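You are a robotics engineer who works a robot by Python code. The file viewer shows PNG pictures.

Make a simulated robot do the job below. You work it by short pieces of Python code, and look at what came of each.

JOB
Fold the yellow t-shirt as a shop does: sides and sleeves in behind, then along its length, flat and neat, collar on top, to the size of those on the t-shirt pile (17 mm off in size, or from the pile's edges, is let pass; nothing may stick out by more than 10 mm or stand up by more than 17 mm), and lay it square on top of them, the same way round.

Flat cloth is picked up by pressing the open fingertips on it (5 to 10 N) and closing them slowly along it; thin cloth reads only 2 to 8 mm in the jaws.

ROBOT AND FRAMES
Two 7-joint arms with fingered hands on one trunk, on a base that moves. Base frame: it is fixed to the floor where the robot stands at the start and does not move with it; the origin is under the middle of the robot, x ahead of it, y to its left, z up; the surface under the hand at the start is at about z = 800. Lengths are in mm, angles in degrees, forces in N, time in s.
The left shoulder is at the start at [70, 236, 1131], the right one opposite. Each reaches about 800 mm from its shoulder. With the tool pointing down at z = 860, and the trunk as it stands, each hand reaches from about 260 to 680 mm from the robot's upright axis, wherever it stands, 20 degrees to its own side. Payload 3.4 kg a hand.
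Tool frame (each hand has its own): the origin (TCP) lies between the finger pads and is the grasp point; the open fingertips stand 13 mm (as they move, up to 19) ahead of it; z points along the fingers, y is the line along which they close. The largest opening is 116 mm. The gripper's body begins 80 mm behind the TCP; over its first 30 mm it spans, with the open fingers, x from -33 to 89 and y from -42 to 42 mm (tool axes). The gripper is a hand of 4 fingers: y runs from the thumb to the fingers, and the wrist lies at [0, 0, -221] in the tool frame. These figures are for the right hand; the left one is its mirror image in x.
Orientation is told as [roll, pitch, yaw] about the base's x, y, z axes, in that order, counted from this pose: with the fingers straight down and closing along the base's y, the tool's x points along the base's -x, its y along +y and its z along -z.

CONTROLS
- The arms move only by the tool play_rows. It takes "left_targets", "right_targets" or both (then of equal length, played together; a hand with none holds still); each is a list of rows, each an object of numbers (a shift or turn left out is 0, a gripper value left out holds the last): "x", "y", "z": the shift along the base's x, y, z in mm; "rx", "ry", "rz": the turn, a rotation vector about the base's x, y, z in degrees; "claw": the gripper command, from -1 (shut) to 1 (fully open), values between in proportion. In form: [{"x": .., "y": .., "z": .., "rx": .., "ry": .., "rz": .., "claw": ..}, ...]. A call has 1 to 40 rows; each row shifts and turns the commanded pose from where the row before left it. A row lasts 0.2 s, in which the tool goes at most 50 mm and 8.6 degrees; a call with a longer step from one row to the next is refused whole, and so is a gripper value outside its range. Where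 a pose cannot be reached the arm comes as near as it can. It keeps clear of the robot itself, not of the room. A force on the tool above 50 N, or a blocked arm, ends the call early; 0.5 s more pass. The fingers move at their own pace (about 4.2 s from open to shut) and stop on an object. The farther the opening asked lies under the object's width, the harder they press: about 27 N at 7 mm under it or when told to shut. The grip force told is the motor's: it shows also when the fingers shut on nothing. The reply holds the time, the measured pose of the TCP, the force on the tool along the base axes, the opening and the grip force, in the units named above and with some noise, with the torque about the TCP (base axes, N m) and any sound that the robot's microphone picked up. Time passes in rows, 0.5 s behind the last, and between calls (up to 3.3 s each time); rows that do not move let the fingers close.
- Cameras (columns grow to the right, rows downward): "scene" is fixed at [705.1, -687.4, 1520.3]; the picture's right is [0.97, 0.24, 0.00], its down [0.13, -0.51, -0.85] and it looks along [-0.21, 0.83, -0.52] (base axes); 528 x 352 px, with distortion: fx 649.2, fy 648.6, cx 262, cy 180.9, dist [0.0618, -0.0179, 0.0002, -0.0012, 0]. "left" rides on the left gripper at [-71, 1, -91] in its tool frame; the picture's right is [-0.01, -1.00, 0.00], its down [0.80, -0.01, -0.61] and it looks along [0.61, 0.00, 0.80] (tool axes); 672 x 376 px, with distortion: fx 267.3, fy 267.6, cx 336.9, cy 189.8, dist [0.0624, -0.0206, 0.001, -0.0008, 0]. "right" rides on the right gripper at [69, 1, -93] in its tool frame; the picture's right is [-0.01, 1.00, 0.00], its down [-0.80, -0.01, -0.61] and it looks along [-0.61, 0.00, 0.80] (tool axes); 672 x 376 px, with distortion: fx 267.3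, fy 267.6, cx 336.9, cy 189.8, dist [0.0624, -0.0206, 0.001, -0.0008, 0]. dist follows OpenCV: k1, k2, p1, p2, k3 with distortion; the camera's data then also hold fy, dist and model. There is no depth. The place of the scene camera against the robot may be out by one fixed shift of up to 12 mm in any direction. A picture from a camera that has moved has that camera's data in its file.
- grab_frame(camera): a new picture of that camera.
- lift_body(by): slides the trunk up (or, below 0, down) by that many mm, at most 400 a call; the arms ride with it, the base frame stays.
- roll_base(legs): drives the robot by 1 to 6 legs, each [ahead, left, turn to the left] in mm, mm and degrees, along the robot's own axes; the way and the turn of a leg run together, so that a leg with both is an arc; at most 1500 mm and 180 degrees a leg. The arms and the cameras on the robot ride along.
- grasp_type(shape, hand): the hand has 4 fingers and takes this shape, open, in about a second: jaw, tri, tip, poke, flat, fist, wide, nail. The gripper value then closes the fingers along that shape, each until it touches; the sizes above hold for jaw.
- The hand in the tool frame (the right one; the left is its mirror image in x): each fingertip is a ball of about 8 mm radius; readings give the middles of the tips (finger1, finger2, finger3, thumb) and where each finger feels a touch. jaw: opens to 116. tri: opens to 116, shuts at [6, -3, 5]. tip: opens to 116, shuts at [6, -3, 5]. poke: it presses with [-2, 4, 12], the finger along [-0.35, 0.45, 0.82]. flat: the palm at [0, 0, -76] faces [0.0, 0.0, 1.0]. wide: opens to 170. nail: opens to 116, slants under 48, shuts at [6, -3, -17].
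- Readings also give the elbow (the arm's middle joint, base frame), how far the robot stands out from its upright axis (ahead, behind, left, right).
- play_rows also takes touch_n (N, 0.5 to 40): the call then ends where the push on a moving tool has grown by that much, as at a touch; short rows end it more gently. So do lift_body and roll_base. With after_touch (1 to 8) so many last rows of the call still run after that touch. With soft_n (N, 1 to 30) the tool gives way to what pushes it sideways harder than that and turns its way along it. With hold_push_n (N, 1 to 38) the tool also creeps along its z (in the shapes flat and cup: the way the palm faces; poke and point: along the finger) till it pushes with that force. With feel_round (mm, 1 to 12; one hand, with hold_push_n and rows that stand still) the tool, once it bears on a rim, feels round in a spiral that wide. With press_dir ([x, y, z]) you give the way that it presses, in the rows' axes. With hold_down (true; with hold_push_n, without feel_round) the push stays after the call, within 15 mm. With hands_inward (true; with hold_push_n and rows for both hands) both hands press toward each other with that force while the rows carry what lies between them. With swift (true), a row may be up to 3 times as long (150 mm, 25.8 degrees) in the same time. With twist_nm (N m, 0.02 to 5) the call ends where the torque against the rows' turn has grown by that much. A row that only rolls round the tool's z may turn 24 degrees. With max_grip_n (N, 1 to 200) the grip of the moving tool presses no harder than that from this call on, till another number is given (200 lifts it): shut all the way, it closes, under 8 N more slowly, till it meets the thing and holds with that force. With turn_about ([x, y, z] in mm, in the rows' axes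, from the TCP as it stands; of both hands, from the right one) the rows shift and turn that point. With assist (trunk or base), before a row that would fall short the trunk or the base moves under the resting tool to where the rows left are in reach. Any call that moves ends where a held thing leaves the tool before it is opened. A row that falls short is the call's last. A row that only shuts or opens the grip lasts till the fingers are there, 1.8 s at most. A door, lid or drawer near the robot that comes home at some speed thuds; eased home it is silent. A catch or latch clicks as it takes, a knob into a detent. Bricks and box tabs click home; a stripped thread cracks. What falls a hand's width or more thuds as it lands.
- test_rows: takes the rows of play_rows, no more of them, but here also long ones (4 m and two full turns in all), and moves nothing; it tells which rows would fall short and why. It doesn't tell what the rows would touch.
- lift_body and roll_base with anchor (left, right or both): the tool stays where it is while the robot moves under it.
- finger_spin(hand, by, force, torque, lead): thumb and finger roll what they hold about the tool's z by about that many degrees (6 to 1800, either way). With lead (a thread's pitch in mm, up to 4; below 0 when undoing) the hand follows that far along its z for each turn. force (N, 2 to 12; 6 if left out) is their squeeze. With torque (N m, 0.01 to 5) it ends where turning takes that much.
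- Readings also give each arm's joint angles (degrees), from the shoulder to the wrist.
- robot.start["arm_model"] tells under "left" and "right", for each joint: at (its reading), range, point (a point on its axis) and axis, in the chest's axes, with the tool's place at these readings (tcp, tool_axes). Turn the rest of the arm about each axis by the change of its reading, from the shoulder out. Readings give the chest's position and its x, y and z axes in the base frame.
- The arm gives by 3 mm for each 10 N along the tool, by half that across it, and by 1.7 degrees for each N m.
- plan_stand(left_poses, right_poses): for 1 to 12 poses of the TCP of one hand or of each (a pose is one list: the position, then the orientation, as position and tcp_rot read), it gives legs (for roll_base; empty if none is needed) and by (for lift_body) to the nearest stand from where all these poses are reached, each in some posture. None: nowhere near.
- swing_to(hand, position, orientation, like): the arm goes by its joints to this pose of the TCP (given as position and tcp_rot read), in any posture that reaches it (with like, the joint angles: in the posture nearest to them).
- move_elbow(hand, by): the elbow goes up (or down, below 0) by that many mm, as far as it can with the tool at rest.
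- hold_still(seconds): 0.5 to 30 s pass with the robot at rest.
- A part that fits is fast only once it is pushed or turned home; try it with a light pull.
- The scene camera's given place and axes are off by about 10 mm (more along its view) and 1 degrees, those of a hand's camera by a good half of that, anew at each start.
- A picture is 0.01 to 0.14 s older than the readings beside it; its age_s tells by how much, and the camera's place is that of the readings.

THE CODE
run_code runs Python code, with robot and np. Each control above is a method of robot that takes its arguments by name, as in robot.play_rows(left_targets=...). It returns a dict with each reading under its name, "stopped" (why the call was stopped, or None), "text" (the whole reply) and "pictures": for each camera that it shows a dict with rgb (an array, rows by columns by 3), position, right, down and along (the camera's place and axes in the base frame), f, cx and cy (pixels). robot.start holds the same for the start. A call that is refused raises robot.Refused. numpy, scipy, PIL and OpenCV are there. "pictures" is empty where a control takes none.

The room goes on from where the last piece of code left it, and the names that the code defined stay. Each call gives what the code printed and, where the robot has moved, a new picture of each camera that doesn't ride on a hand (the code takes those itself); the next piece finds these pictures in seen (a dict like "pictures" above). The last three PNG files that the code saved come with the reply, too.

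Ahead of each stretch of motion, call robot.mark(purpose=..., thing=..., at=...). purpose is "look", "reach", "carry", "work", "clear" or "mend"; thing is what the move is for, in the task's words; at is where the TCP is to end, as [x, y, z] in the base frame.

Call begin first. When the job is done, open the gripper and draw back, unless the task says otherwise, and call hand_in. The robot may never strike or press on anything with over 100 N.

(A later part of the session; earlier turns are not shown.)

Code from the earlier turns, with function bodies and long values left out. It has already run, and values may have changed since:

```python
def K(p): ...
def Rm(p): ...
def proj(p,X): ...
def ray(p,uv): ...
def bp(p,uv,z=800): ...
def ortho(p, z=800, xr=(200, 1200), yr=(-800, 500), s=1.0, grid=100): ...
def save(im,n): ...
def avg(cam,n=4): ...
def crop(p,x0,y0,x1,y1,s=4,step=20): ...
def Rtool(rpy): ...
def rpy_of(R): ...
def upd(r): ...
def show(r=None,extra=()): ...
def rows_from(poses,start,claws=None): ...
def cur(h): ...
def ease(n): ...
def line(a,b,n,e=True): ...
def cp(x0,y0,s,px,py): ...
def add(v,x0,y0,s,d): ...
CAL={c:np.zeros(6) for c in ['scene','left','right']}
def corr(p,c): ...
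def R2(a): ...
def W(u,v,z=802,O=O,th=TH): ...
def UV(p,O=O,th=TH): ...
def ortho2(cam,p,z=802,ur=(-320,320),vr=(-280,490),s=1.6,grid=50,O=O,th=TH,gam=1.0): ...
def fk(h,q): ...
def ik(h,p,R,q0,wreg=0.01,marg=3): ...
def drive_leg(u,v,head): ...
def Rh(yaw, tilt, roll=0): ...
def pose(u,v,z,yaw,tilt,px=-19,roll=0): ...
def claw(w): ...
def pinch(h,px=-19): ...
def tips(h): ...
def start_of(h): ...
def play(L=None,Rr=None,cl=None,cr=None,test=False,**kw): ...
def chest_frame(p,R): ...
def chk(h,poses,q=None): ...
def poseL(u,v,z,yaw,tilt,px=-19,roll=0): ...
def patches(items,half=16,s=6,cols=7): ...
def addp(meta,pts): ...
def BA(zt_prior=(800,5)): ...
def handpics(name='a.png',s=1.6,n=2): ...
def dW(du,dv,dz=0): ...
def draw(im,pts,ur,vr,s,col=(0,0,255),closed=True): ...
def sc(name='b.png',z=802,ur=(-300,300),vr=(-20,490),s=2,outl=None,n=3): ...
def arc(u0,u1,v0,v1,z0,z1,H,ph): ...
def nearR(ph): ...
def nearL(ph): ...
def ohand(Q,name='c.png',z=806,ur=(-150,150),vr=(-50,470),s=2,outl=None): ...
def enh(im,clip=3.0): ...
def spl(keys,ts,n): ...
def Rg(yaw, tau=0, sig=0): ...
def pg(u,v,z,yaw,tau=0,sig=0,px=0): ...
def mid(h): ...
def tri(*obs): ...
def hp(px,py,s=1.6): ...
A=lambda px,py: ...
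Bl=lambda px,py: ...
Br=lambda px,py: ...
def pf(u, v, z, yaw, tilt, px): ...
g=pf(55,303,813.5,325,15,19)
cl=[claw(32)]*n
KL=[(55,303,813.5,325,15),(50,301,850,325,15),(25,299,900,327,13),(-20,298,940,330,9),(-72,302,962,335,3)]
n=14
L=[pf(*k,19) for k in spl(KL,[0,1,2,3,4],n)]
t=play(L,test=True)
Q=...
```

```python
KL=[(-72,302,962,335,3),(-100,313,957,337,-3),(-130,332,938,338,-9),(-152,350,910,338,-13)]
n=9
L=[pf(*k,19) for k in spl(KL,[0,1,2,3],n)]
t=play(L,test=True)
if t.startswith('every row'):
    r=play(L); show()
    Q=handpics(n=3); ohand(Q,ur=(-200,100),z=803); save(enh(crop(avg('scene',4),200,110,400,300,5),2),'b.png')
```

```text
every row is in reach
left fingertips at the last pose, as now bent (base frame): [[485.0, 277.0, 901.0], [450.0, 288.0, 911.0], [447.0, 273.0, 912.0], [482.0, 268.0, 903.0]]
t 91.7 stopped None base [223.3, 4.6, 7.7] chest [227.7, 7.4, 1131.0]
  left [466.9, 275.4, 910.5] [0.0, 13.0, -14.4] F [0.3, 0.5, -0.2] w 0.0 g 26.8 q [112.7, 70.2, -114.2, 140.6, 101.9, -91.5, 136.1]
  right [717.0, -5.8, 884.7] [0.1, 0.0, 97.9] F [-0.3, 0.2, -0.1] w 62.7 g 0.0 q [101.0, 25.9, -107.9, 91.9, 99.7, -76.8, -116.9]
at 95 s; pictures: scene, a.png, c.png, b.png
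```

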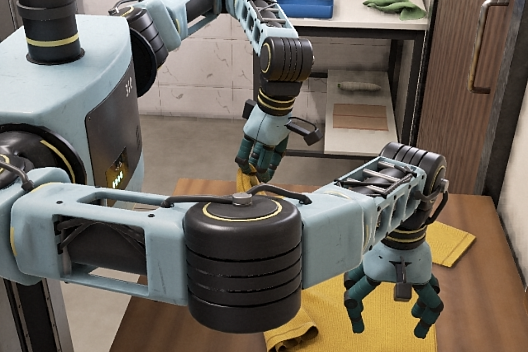

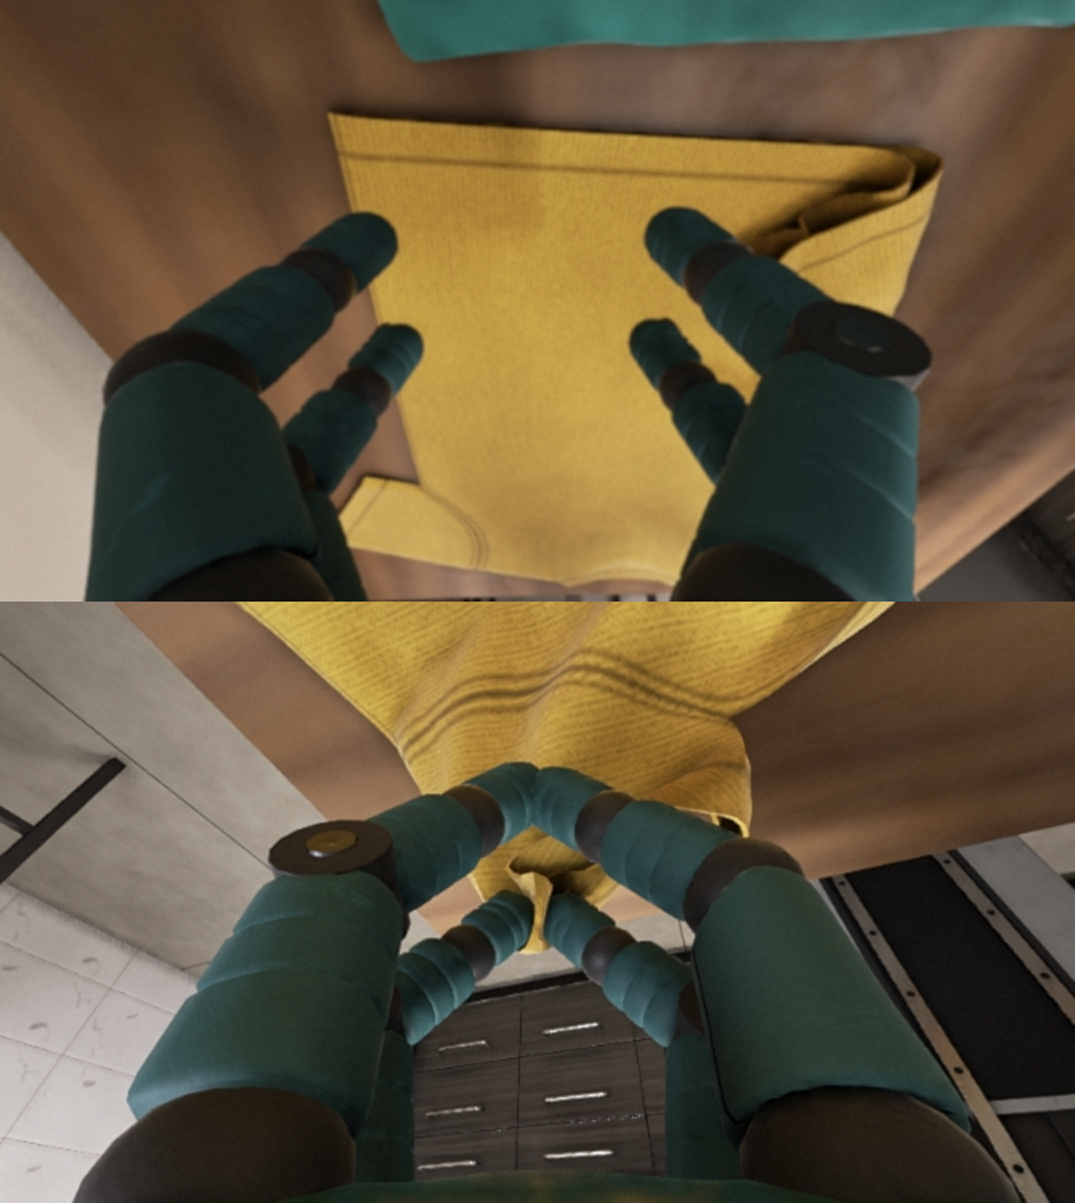

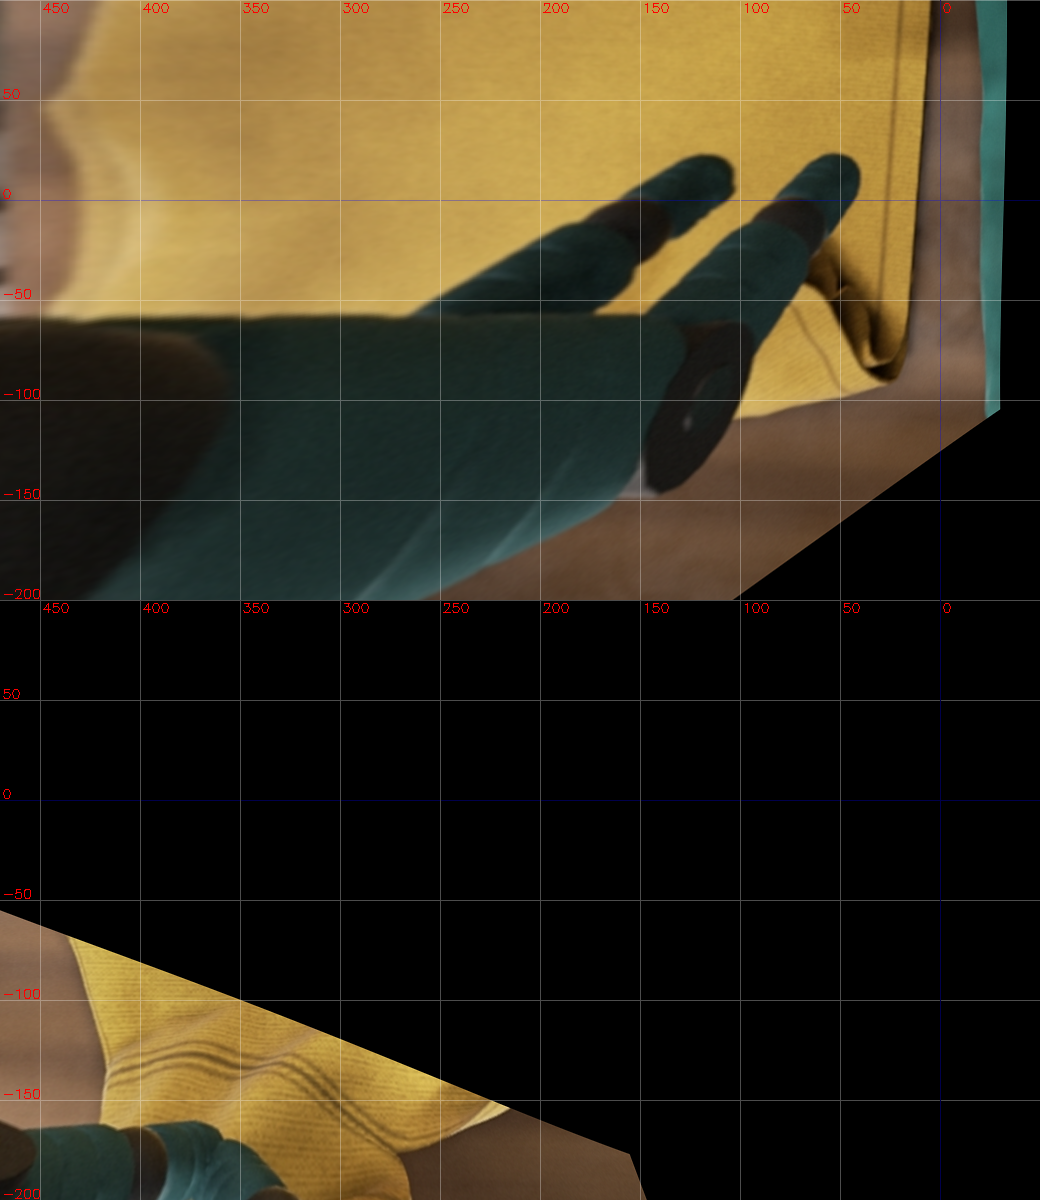

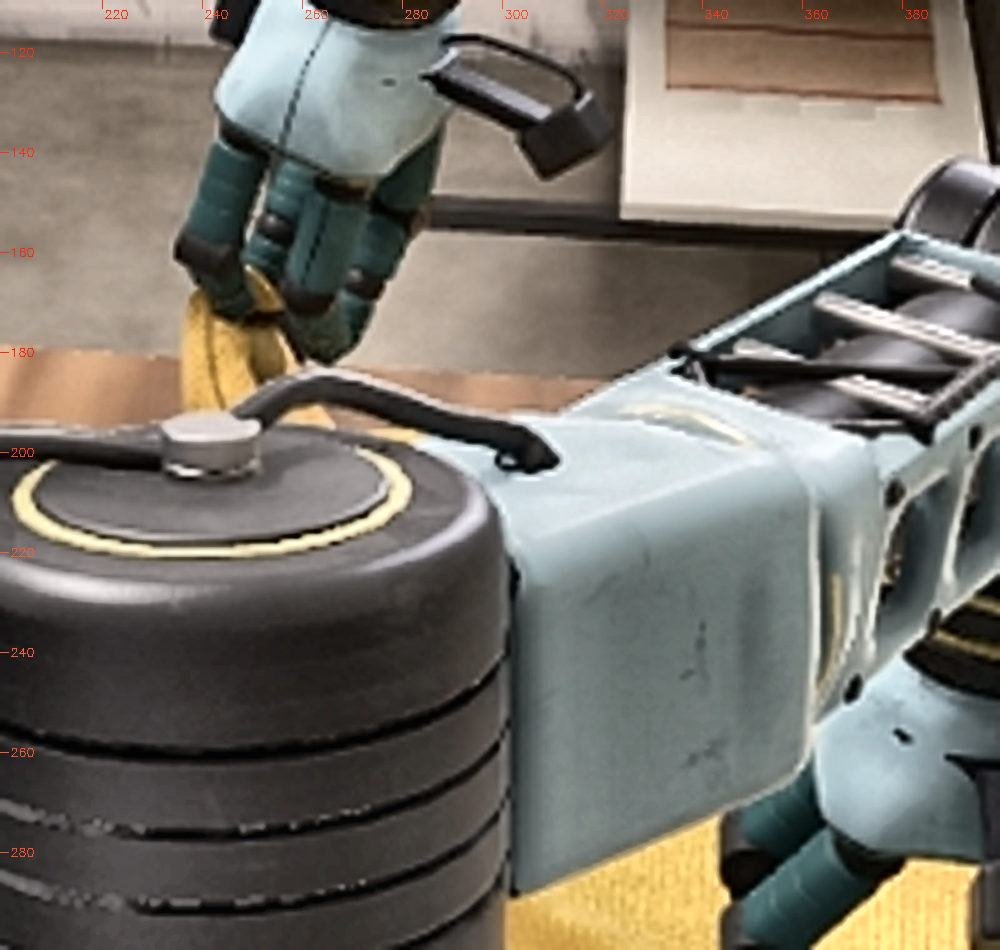

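```python
QE=Q
hr=pg(-52,45,885,90)
n=8
Rr=line(start_of('right'),hr,n); cr=[claw(60)]*n
robot.mark(purpose='mend',thing='yellow t-shirt: grip the near hem corner anew',at=hr[0].round().tolist())
r=play(None,Rr,None,cr); show()
Q=handpics(n=4); S1=sc(); ohand(Q,ur=(-200,170),z=803,s=1.7)
```

```text
t 96.8 stopped None base [223.3, 4.6, 7.7] chest [227.3, 7.3, 1131.2]
  left [467.1, 275.3, 910.6] [0.1, 12.9, -14.4] F [0.4, 0.5, -0.1] w 0.0 g 27.6 q [112.7, 70.1, -114.2, 140.5, 101.9, -91.4, 136.1]
  right [589.5, -8.6, 889.5] [0.0, 0.0, 97.9] F [-0.2, 0.7, -0.2] w 59.2 g 0.1 q [104.7, 31.7, -107.6, 121.1, 95.8, -75.3, -93.5]
at 99 s; pictures: scene, a.png, b.png, c.png
```

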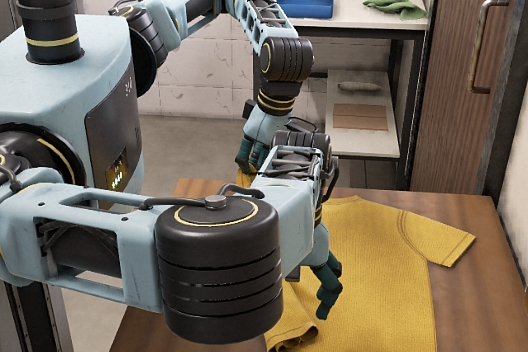

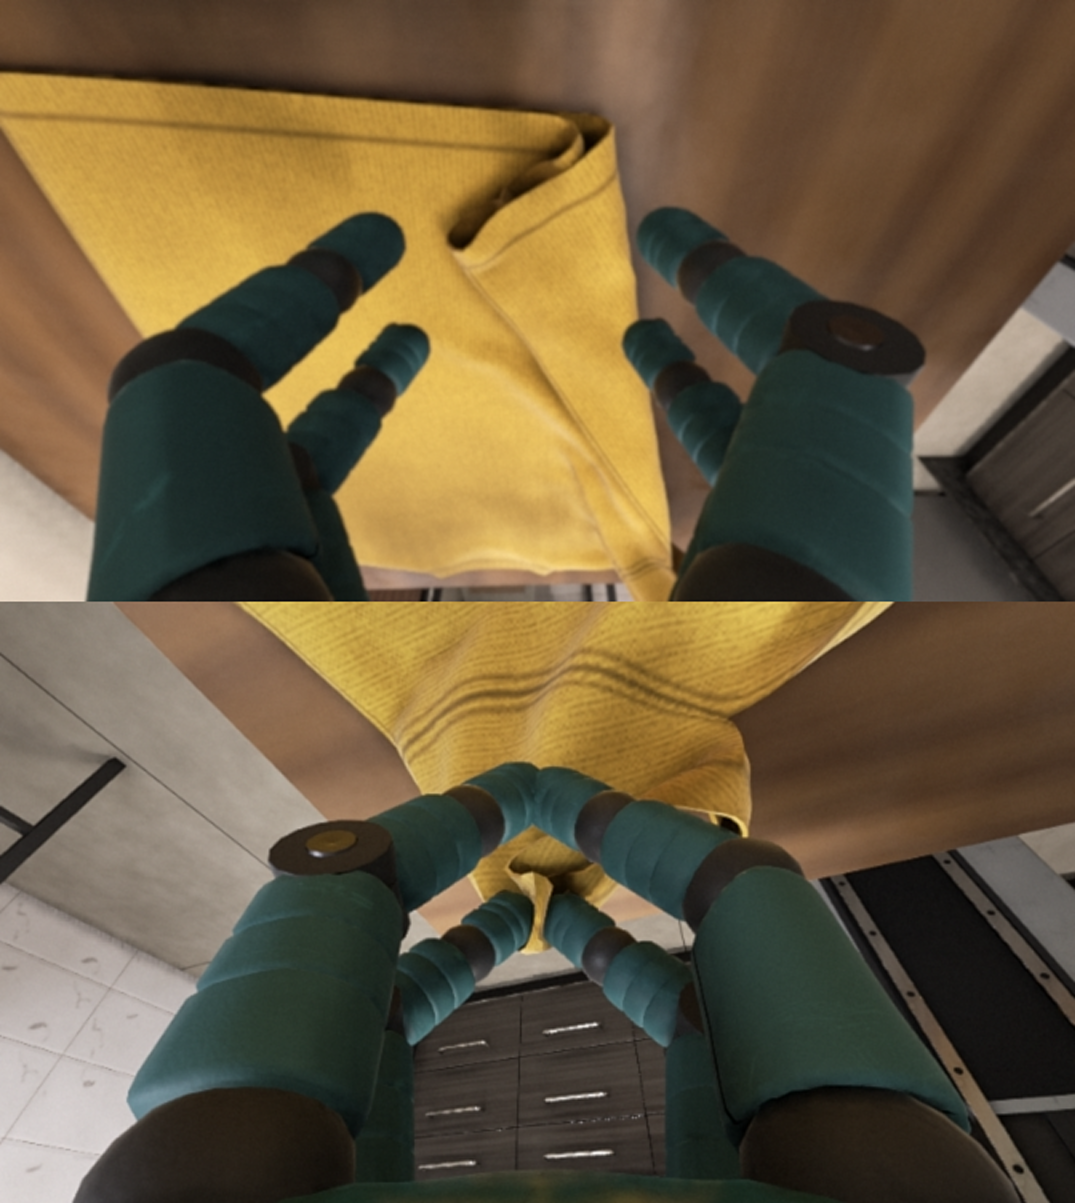

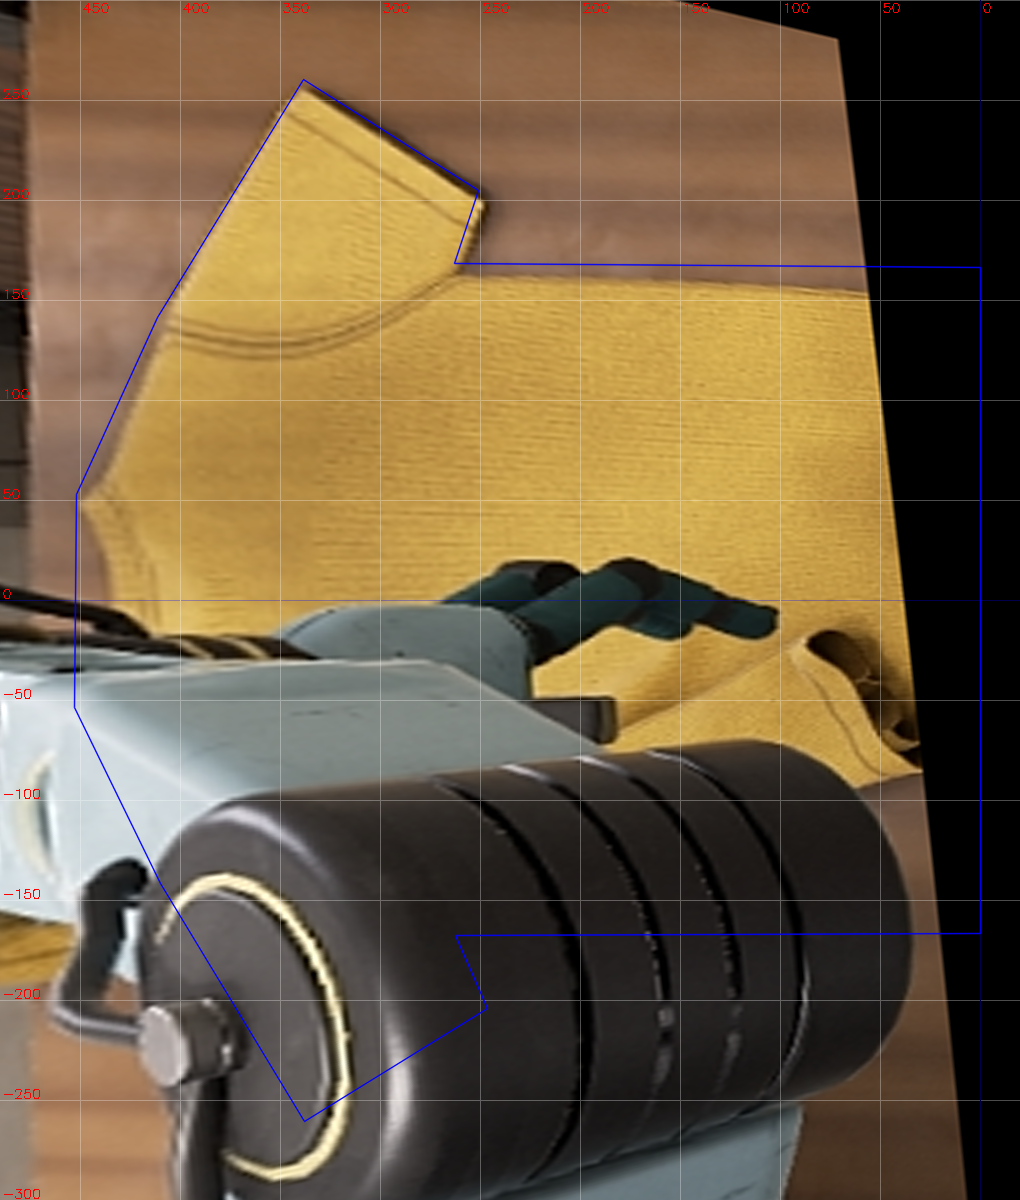

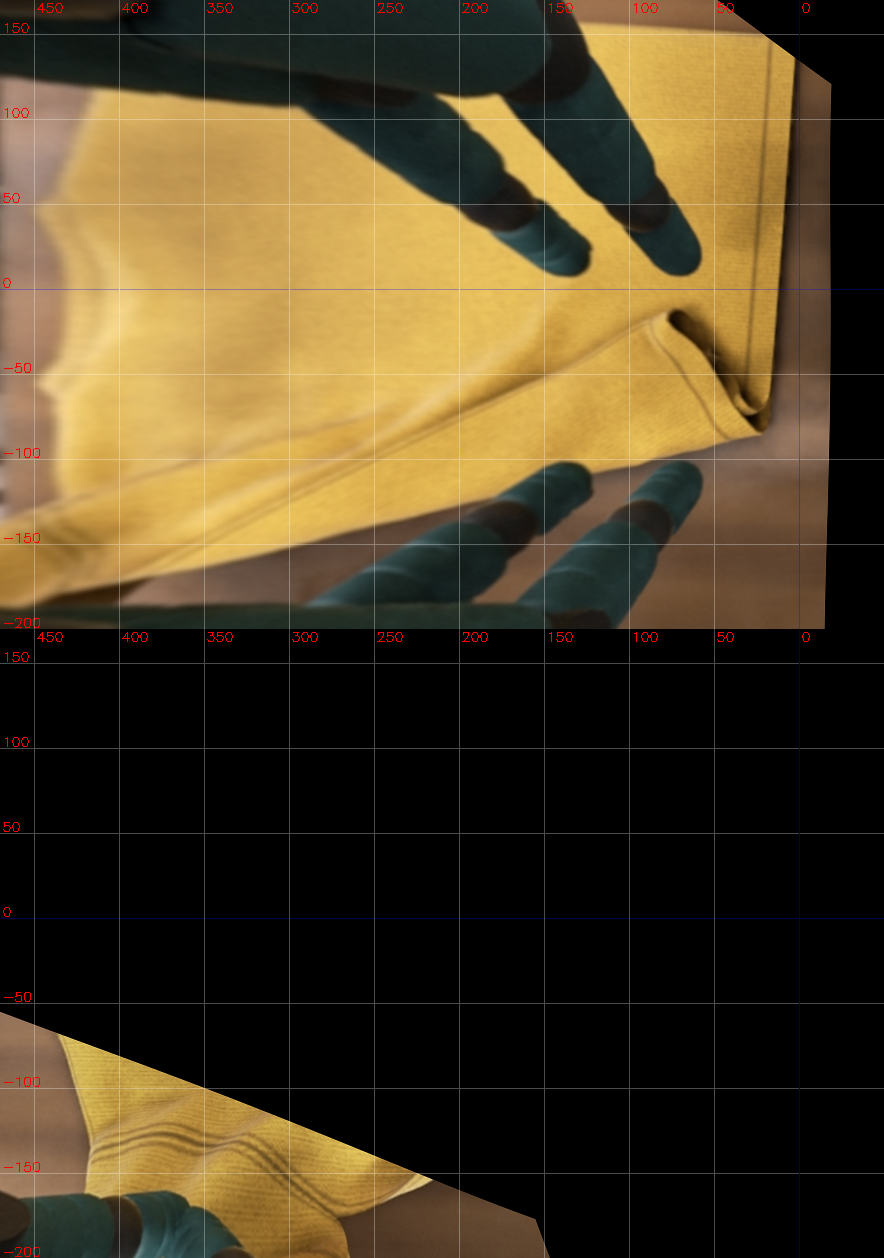

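```python
S1=avg('scene',6); Q={'right':avg('right',5),'left':avg('left',2)}
save(enh(crop(Q['right'],260,50,430,260,6,10),2),'a.png')
save(enh(crop(S1,255,285,345,352,11,10),2),'b.png')
```

```text
at 105 s; pictures: a.png, b.png
```

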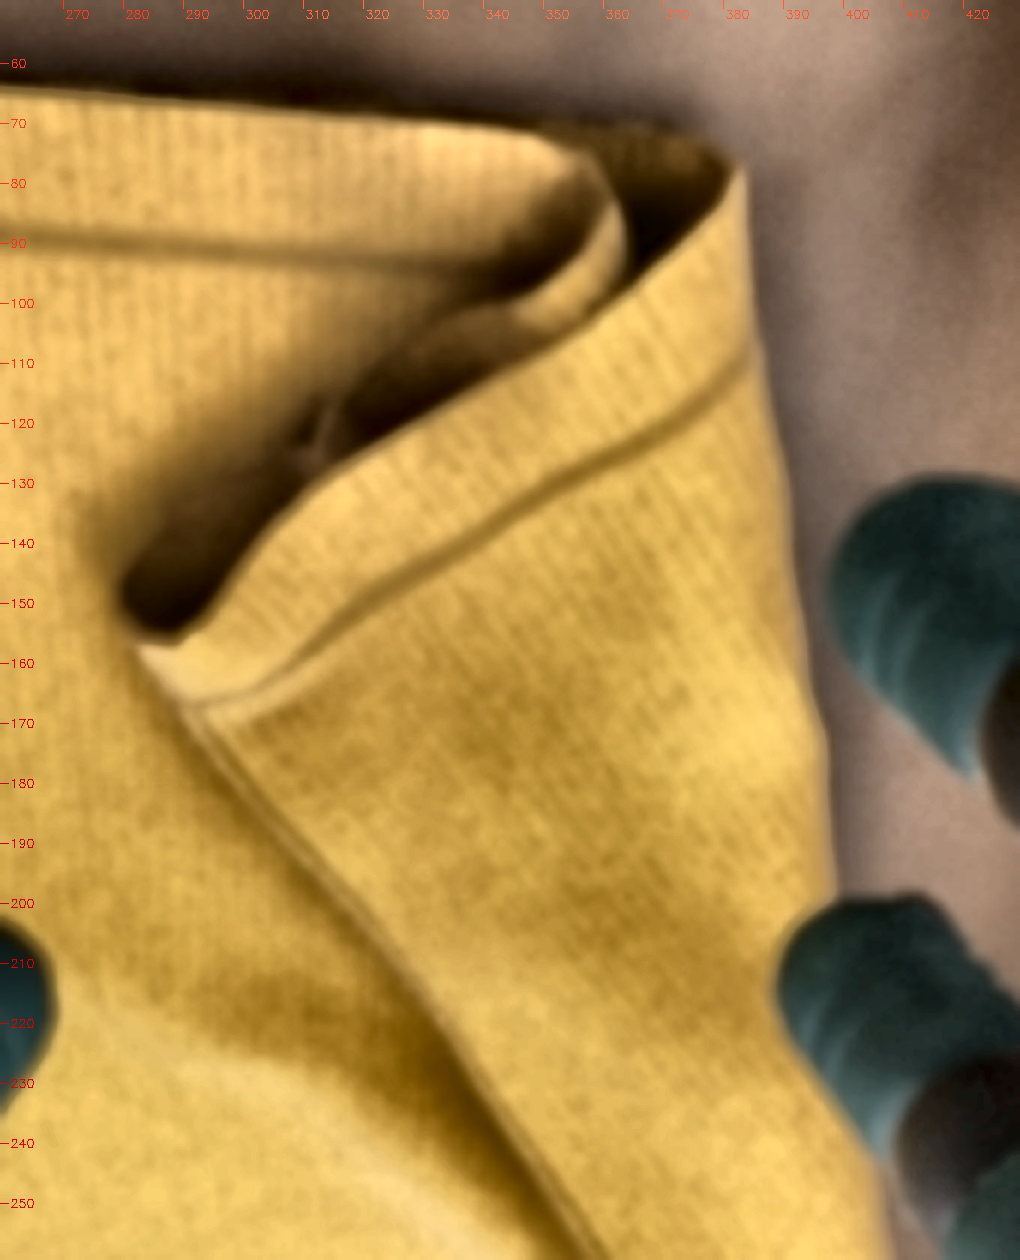

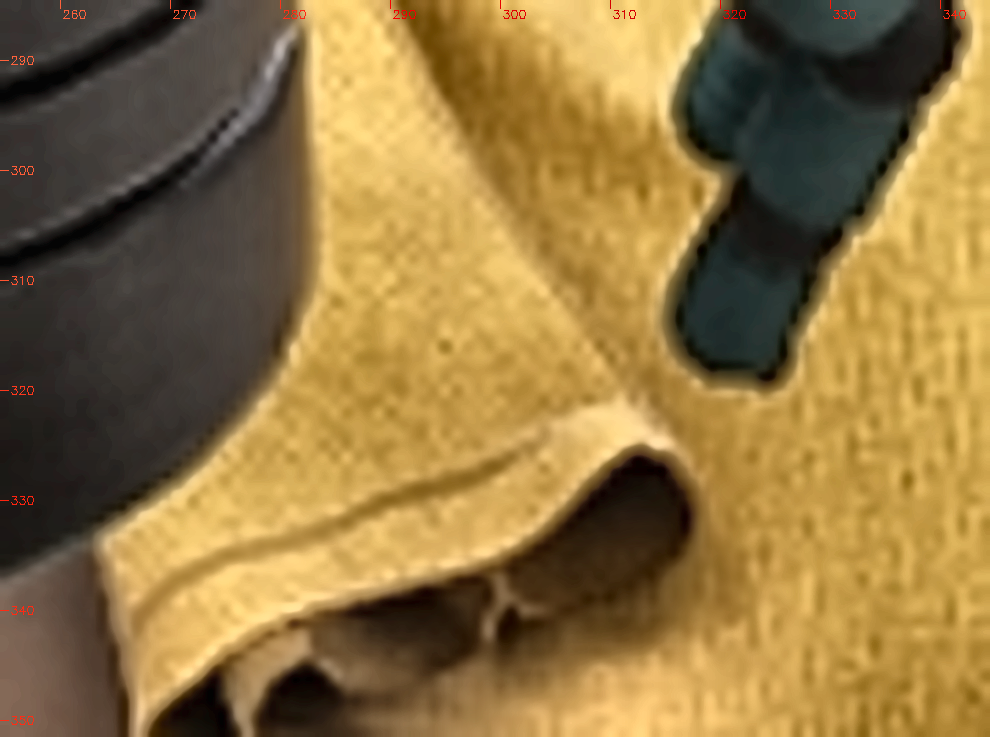

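```python
Rp=lambda px,py:('right',Q['right'],cp(260,50,6,px,py)); Sp=lambda px,py:('scene',S1,cp(255,285,11,px,py))
print('top of loop',tri(Rp(170,645),Sp(642,447)))
print('end of loop',tri(Rp(120,600),Sp(694,520)))
print('inner kink',tri(Rp(320,455),Sp(497,595)))
print('edge dip',tri(Rp(310,485),Sp(530,548)))
print('inner fold',tri(Rp(520,320),Sp(300,640)))
for uv in [(200,710),(400,960),(590,1250)]:
    print([UV(bp(corr(Q['right'],CAL['right']),cp(260,50,6,*uv),z)[0]).round().tolist() for z in (820,830,840)])
```

```text
top of loop ([-22.2, 66.1, 823.4], [0.5, 0.5])
end of loop ([-14.5, 67.5, 810.0], [0.8, 0.8])
inner kink ([-39.8, 48.7, 812.3], [0.5, 0.5])
edge dip ([-37.5, 49.1, 820.0], [1.2, 1.2])
inner fold ([-63.1, 31.6, 818.8], [1.7, 1.7])
[[-24.0, 77.0, 820.0], [-25.0, 71.0, 830.0], [-27.0, 65.0, 840.0]]
[[-46.0, 118.0, 820.0], [-46.0, 109.0, 830.0], [-47.0, 100.0, 840.0]]
[[-74.0, 179.0, 820.0], [-73.0, 167.0, 830.0], [-71.0, 154.0, 840.0]]
at 105 s; pictures: none, as the robot has not moved
```

```python
g=pg(-27,73,815,114,-6,14,px=19)
Rr=line(start_of('right'),g,8); cr=[claw(32)]*8
t=play(None,Rr,None,cr,test=True)
r=play(None,Rr+[g]*7,None,cr+[claw(w) for w in [26,20,14,8,0,0,0]]); show(); print(tips('right').round(1))
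Q=handpics(n=2)
```

```text
every row is in reach
right fingertips at the last pose, as now bent (base frame): [[579.0, 3.0, 815.0], [558.0, 33.0, 825.0], [623.0, 73.0, 826.0], [642.0, 42.0, 816.0]]
t 112.0 stopped None base [223.3, 4.6, 7.7] chest [227.5, 7.3, 1130.3]
  left [467.1, 275.3, 910.6] [0.1, 12.9, -14.4] F [0.6, 1.1, -0.1] w 0.0 g 26.9 q [112.8, 70.1, -114.1, 140.6, 102.1, -91.6, 136.1]
  right [600.8, 37.1, 824.2] [-0.2, -15.1, 121.7] F [0.0, 0.0, -0.2] w 11.7 g 26.9 q [91.6, 31.1, -108.1, 110.6, 94.3, -60.9, -127.5]
[[-30.2  70.5 819. ]
 [-45.3 103.3 829.2]
 [-35.9 107.4 828.9]
 [-19.9  75.9 819.1]]
at 113 s; pictures: scene, a.png
```

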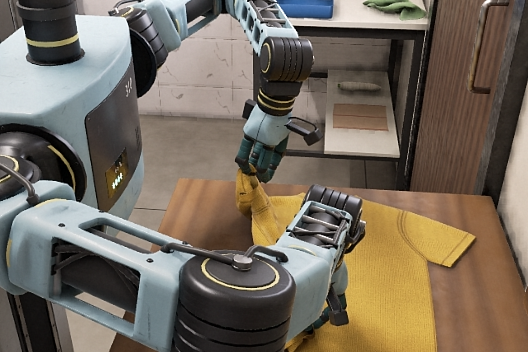

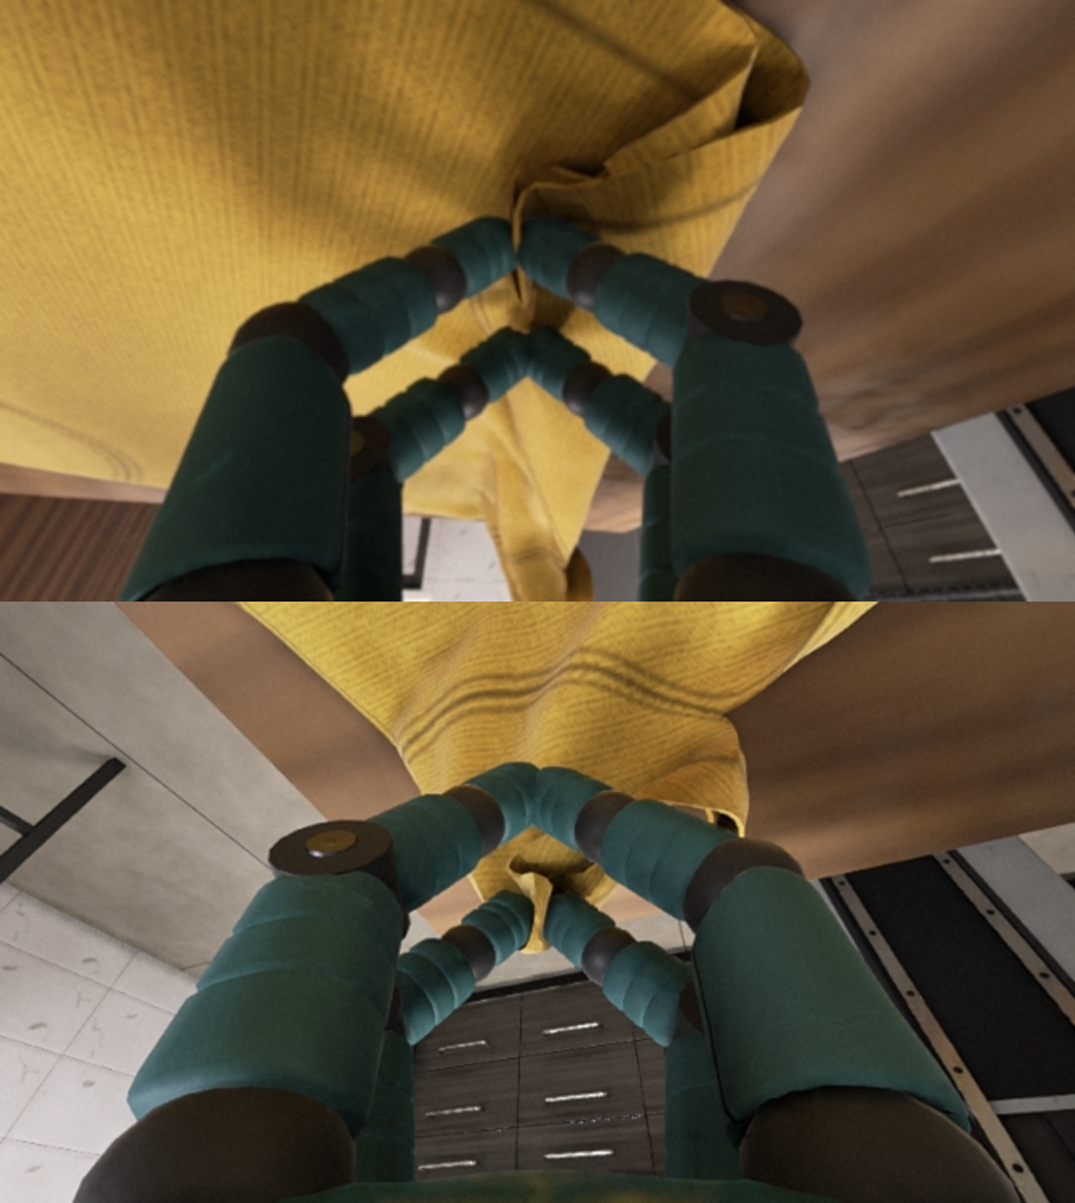

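```python
KR=[(-27,73,815,114,-6,14),(-32,61,838,110,-5,11),(-55,38,864,102,-3,7),(-90,24,873,96,0,3),(-120,17,861,92,0,0),(-136,15,847,90,0,0)]
KL=[(-152,350,910,338,-13),(-151,345,910,338,-13),(-149,338,911,338,-13),(-147,332,912,338,-12),(-145,329,913,338,-12),(-144,328,913,338,-12)]
n=14
Rr=[pg(*k,px=19) for k in spl(KR,range(6),n)]; L=[pf(*k,19) for k in spl(KL,range(6),n)]
t=play(L,Rr,test=True)
if t.startswith('every row'):
    robot.mark(purpose='mend',thing='yellow t-shirt: open the near flap to its fold line',at=Rr[-1][0].round().tolist())
    r=play(L,Rr); show()
    Q=handpics(n=3); S1=sc(); ohand(Q,ur=(-200,170),z=803,s=1.7)
```

```text
every row is in reach
left fingertips at the last pose, as now bent (base frame): [[496.0, 256.0, 904.0], [461.0, 267.0, 914.0], [457.0, 252.0, 915.0], [493.0, 248.0, 907.0]]
right fingertips at the last pose, as now bent (base frame): [[505.0, -51.0, 851.0], [500.0, -13.0, 850.0], [510.0, -12.0, 851.0], [517.0, -48.0, 850.0]]
t 117.1 stopped None base [223.3, 4.6, 7.7] chest [227.3, 7.3, 1130.2]
  left [478.0, 255.4, 914.3] [0.1, 12.0, -14.4] F [-0.2, 1.1, -0.6] w 0.0 g 27.2 q [114.2, 64.2, -114.3, 138.9, 104.1, -88.7, 139.1]
  right [507.1, -31.4, 851.2] [0.2, 0.1, 98.0] F [-0.1, 0.2, 1.7] w 11.6 g 27.2 q [103.3, 32.3, -113.5, 137.3, 85.8, -70.8, -76.9]
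at 119 s; pictures: scene, a.png, b.png, c.png
```

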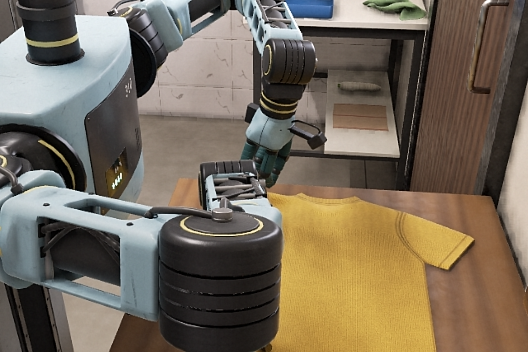

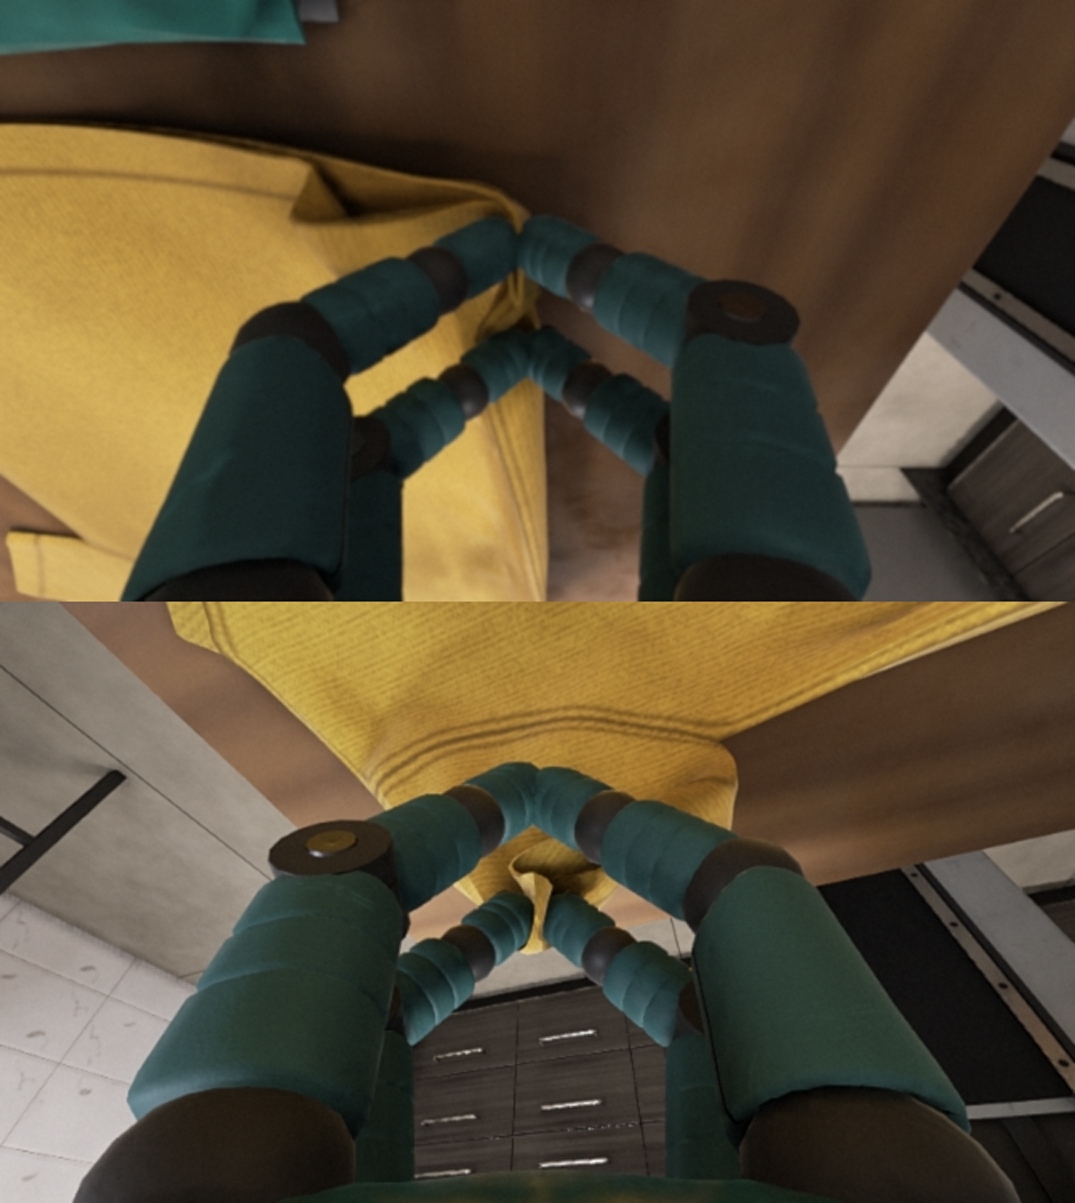

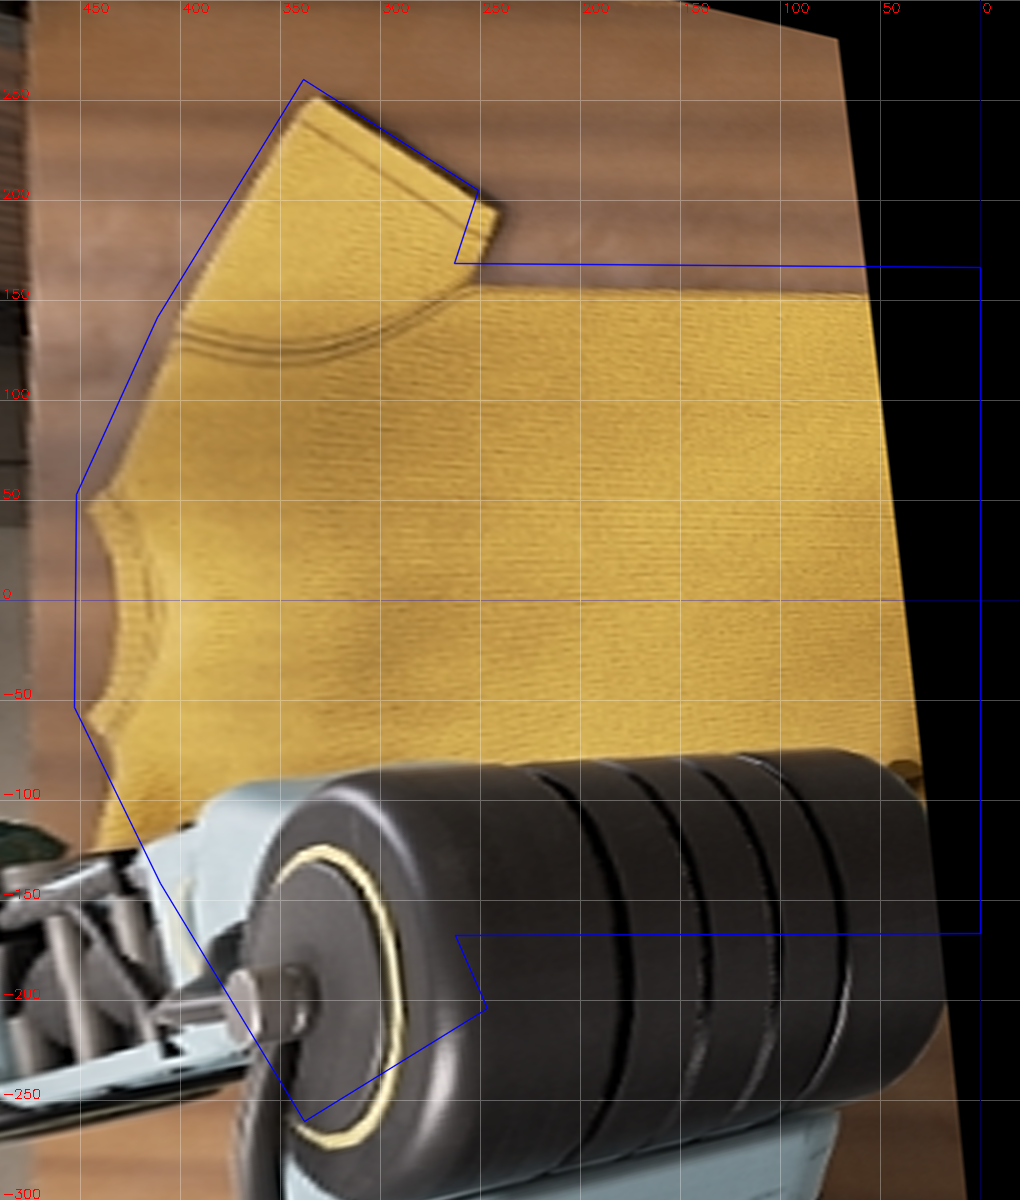

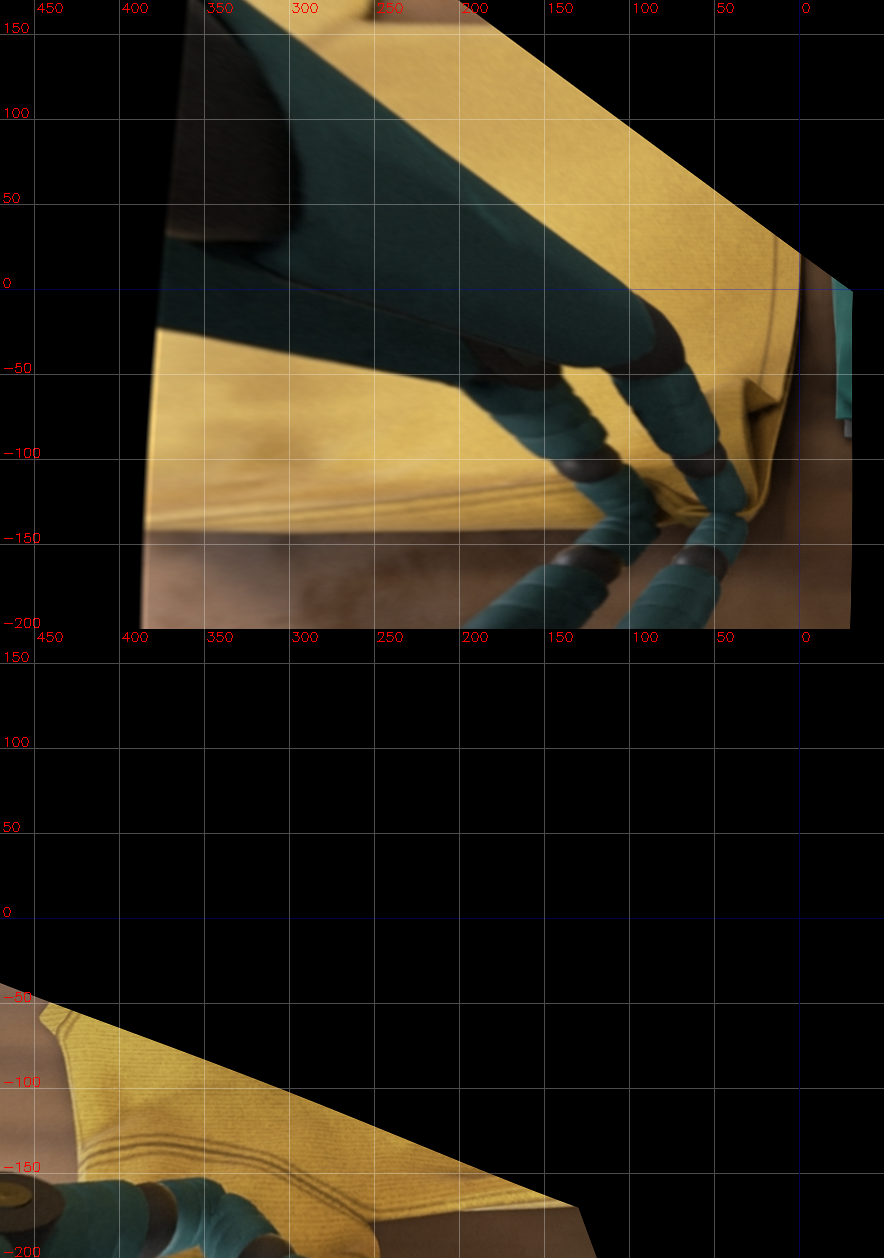

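```python
KR=[(-136,15,847,90,0,0),(-108,15,857,90,-6,0),(-84,14,852,90,-17,0),(-68,13,841,90,-27,0),(-60,13,832,90,-32,0)]
KL=[(-144,328,913,338,-12),(-100,327,936,336,-3),(-40,327,920,333,8),(10,328,880,330,15),(36,330,842,328,17)]
n=18
Rr=[pg(*k,px=19) for k in spl(KR,range(5),n)]; L=[pf(*k,19) for k in spl(KL,range(5),n)]
t=play(L,Rr,test=True)
if t.startswith('every row'):
    robot.mark(purpose='work',thing='yellow t-shirt: fold near side and sleeve in',at=Rr[-1][0].round().tolist())
    r=play(L,Rr); show()
    Q=handpics(n=3); S1=sc(); ohand(Q,ur=(-170,170),z=806,s=1.8)
```

```text
every row is in reach
left fingertips at the last pose, as now bent (base frame): [[673.0, 277.0, 852.0], [640.0, 294.0, 843.0], [634.0, 280.0, 844.0], [668.0, 269.0, 854.0]]
right fingertips at the last pose, as now bent (base frame): [[583.0, -42.0, 838.0], [578.0, -4.0, 838.0], [587.0, -3.0, 833.0], [592.0, -40.0, 832.0]]
t 125.2 stopped None base [223.3, 4.6, 7.7] chest [228.0, 7.5, 1131.5]
  left [651.9, 279.7, 852.0] [-0.2, -17.1, -24.0] F [-0.2, 0.5, 0.6] w 0.0 g 27.0 q [101.7, 64.2, -115.7, 120.1, 79.0, -58.7, 116.5]
  right [585.4, -22.7, 836.2] [31.9, -0.1, 98.1] F [2.2, 0.3, -1.9] w 10.9 g 27.5 q [89.9, 25.9, -108.4, 92.6, 118.0, -85.9, -119.3]
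at 125 s; pictures: scene, a.png, b.png, c.png
```

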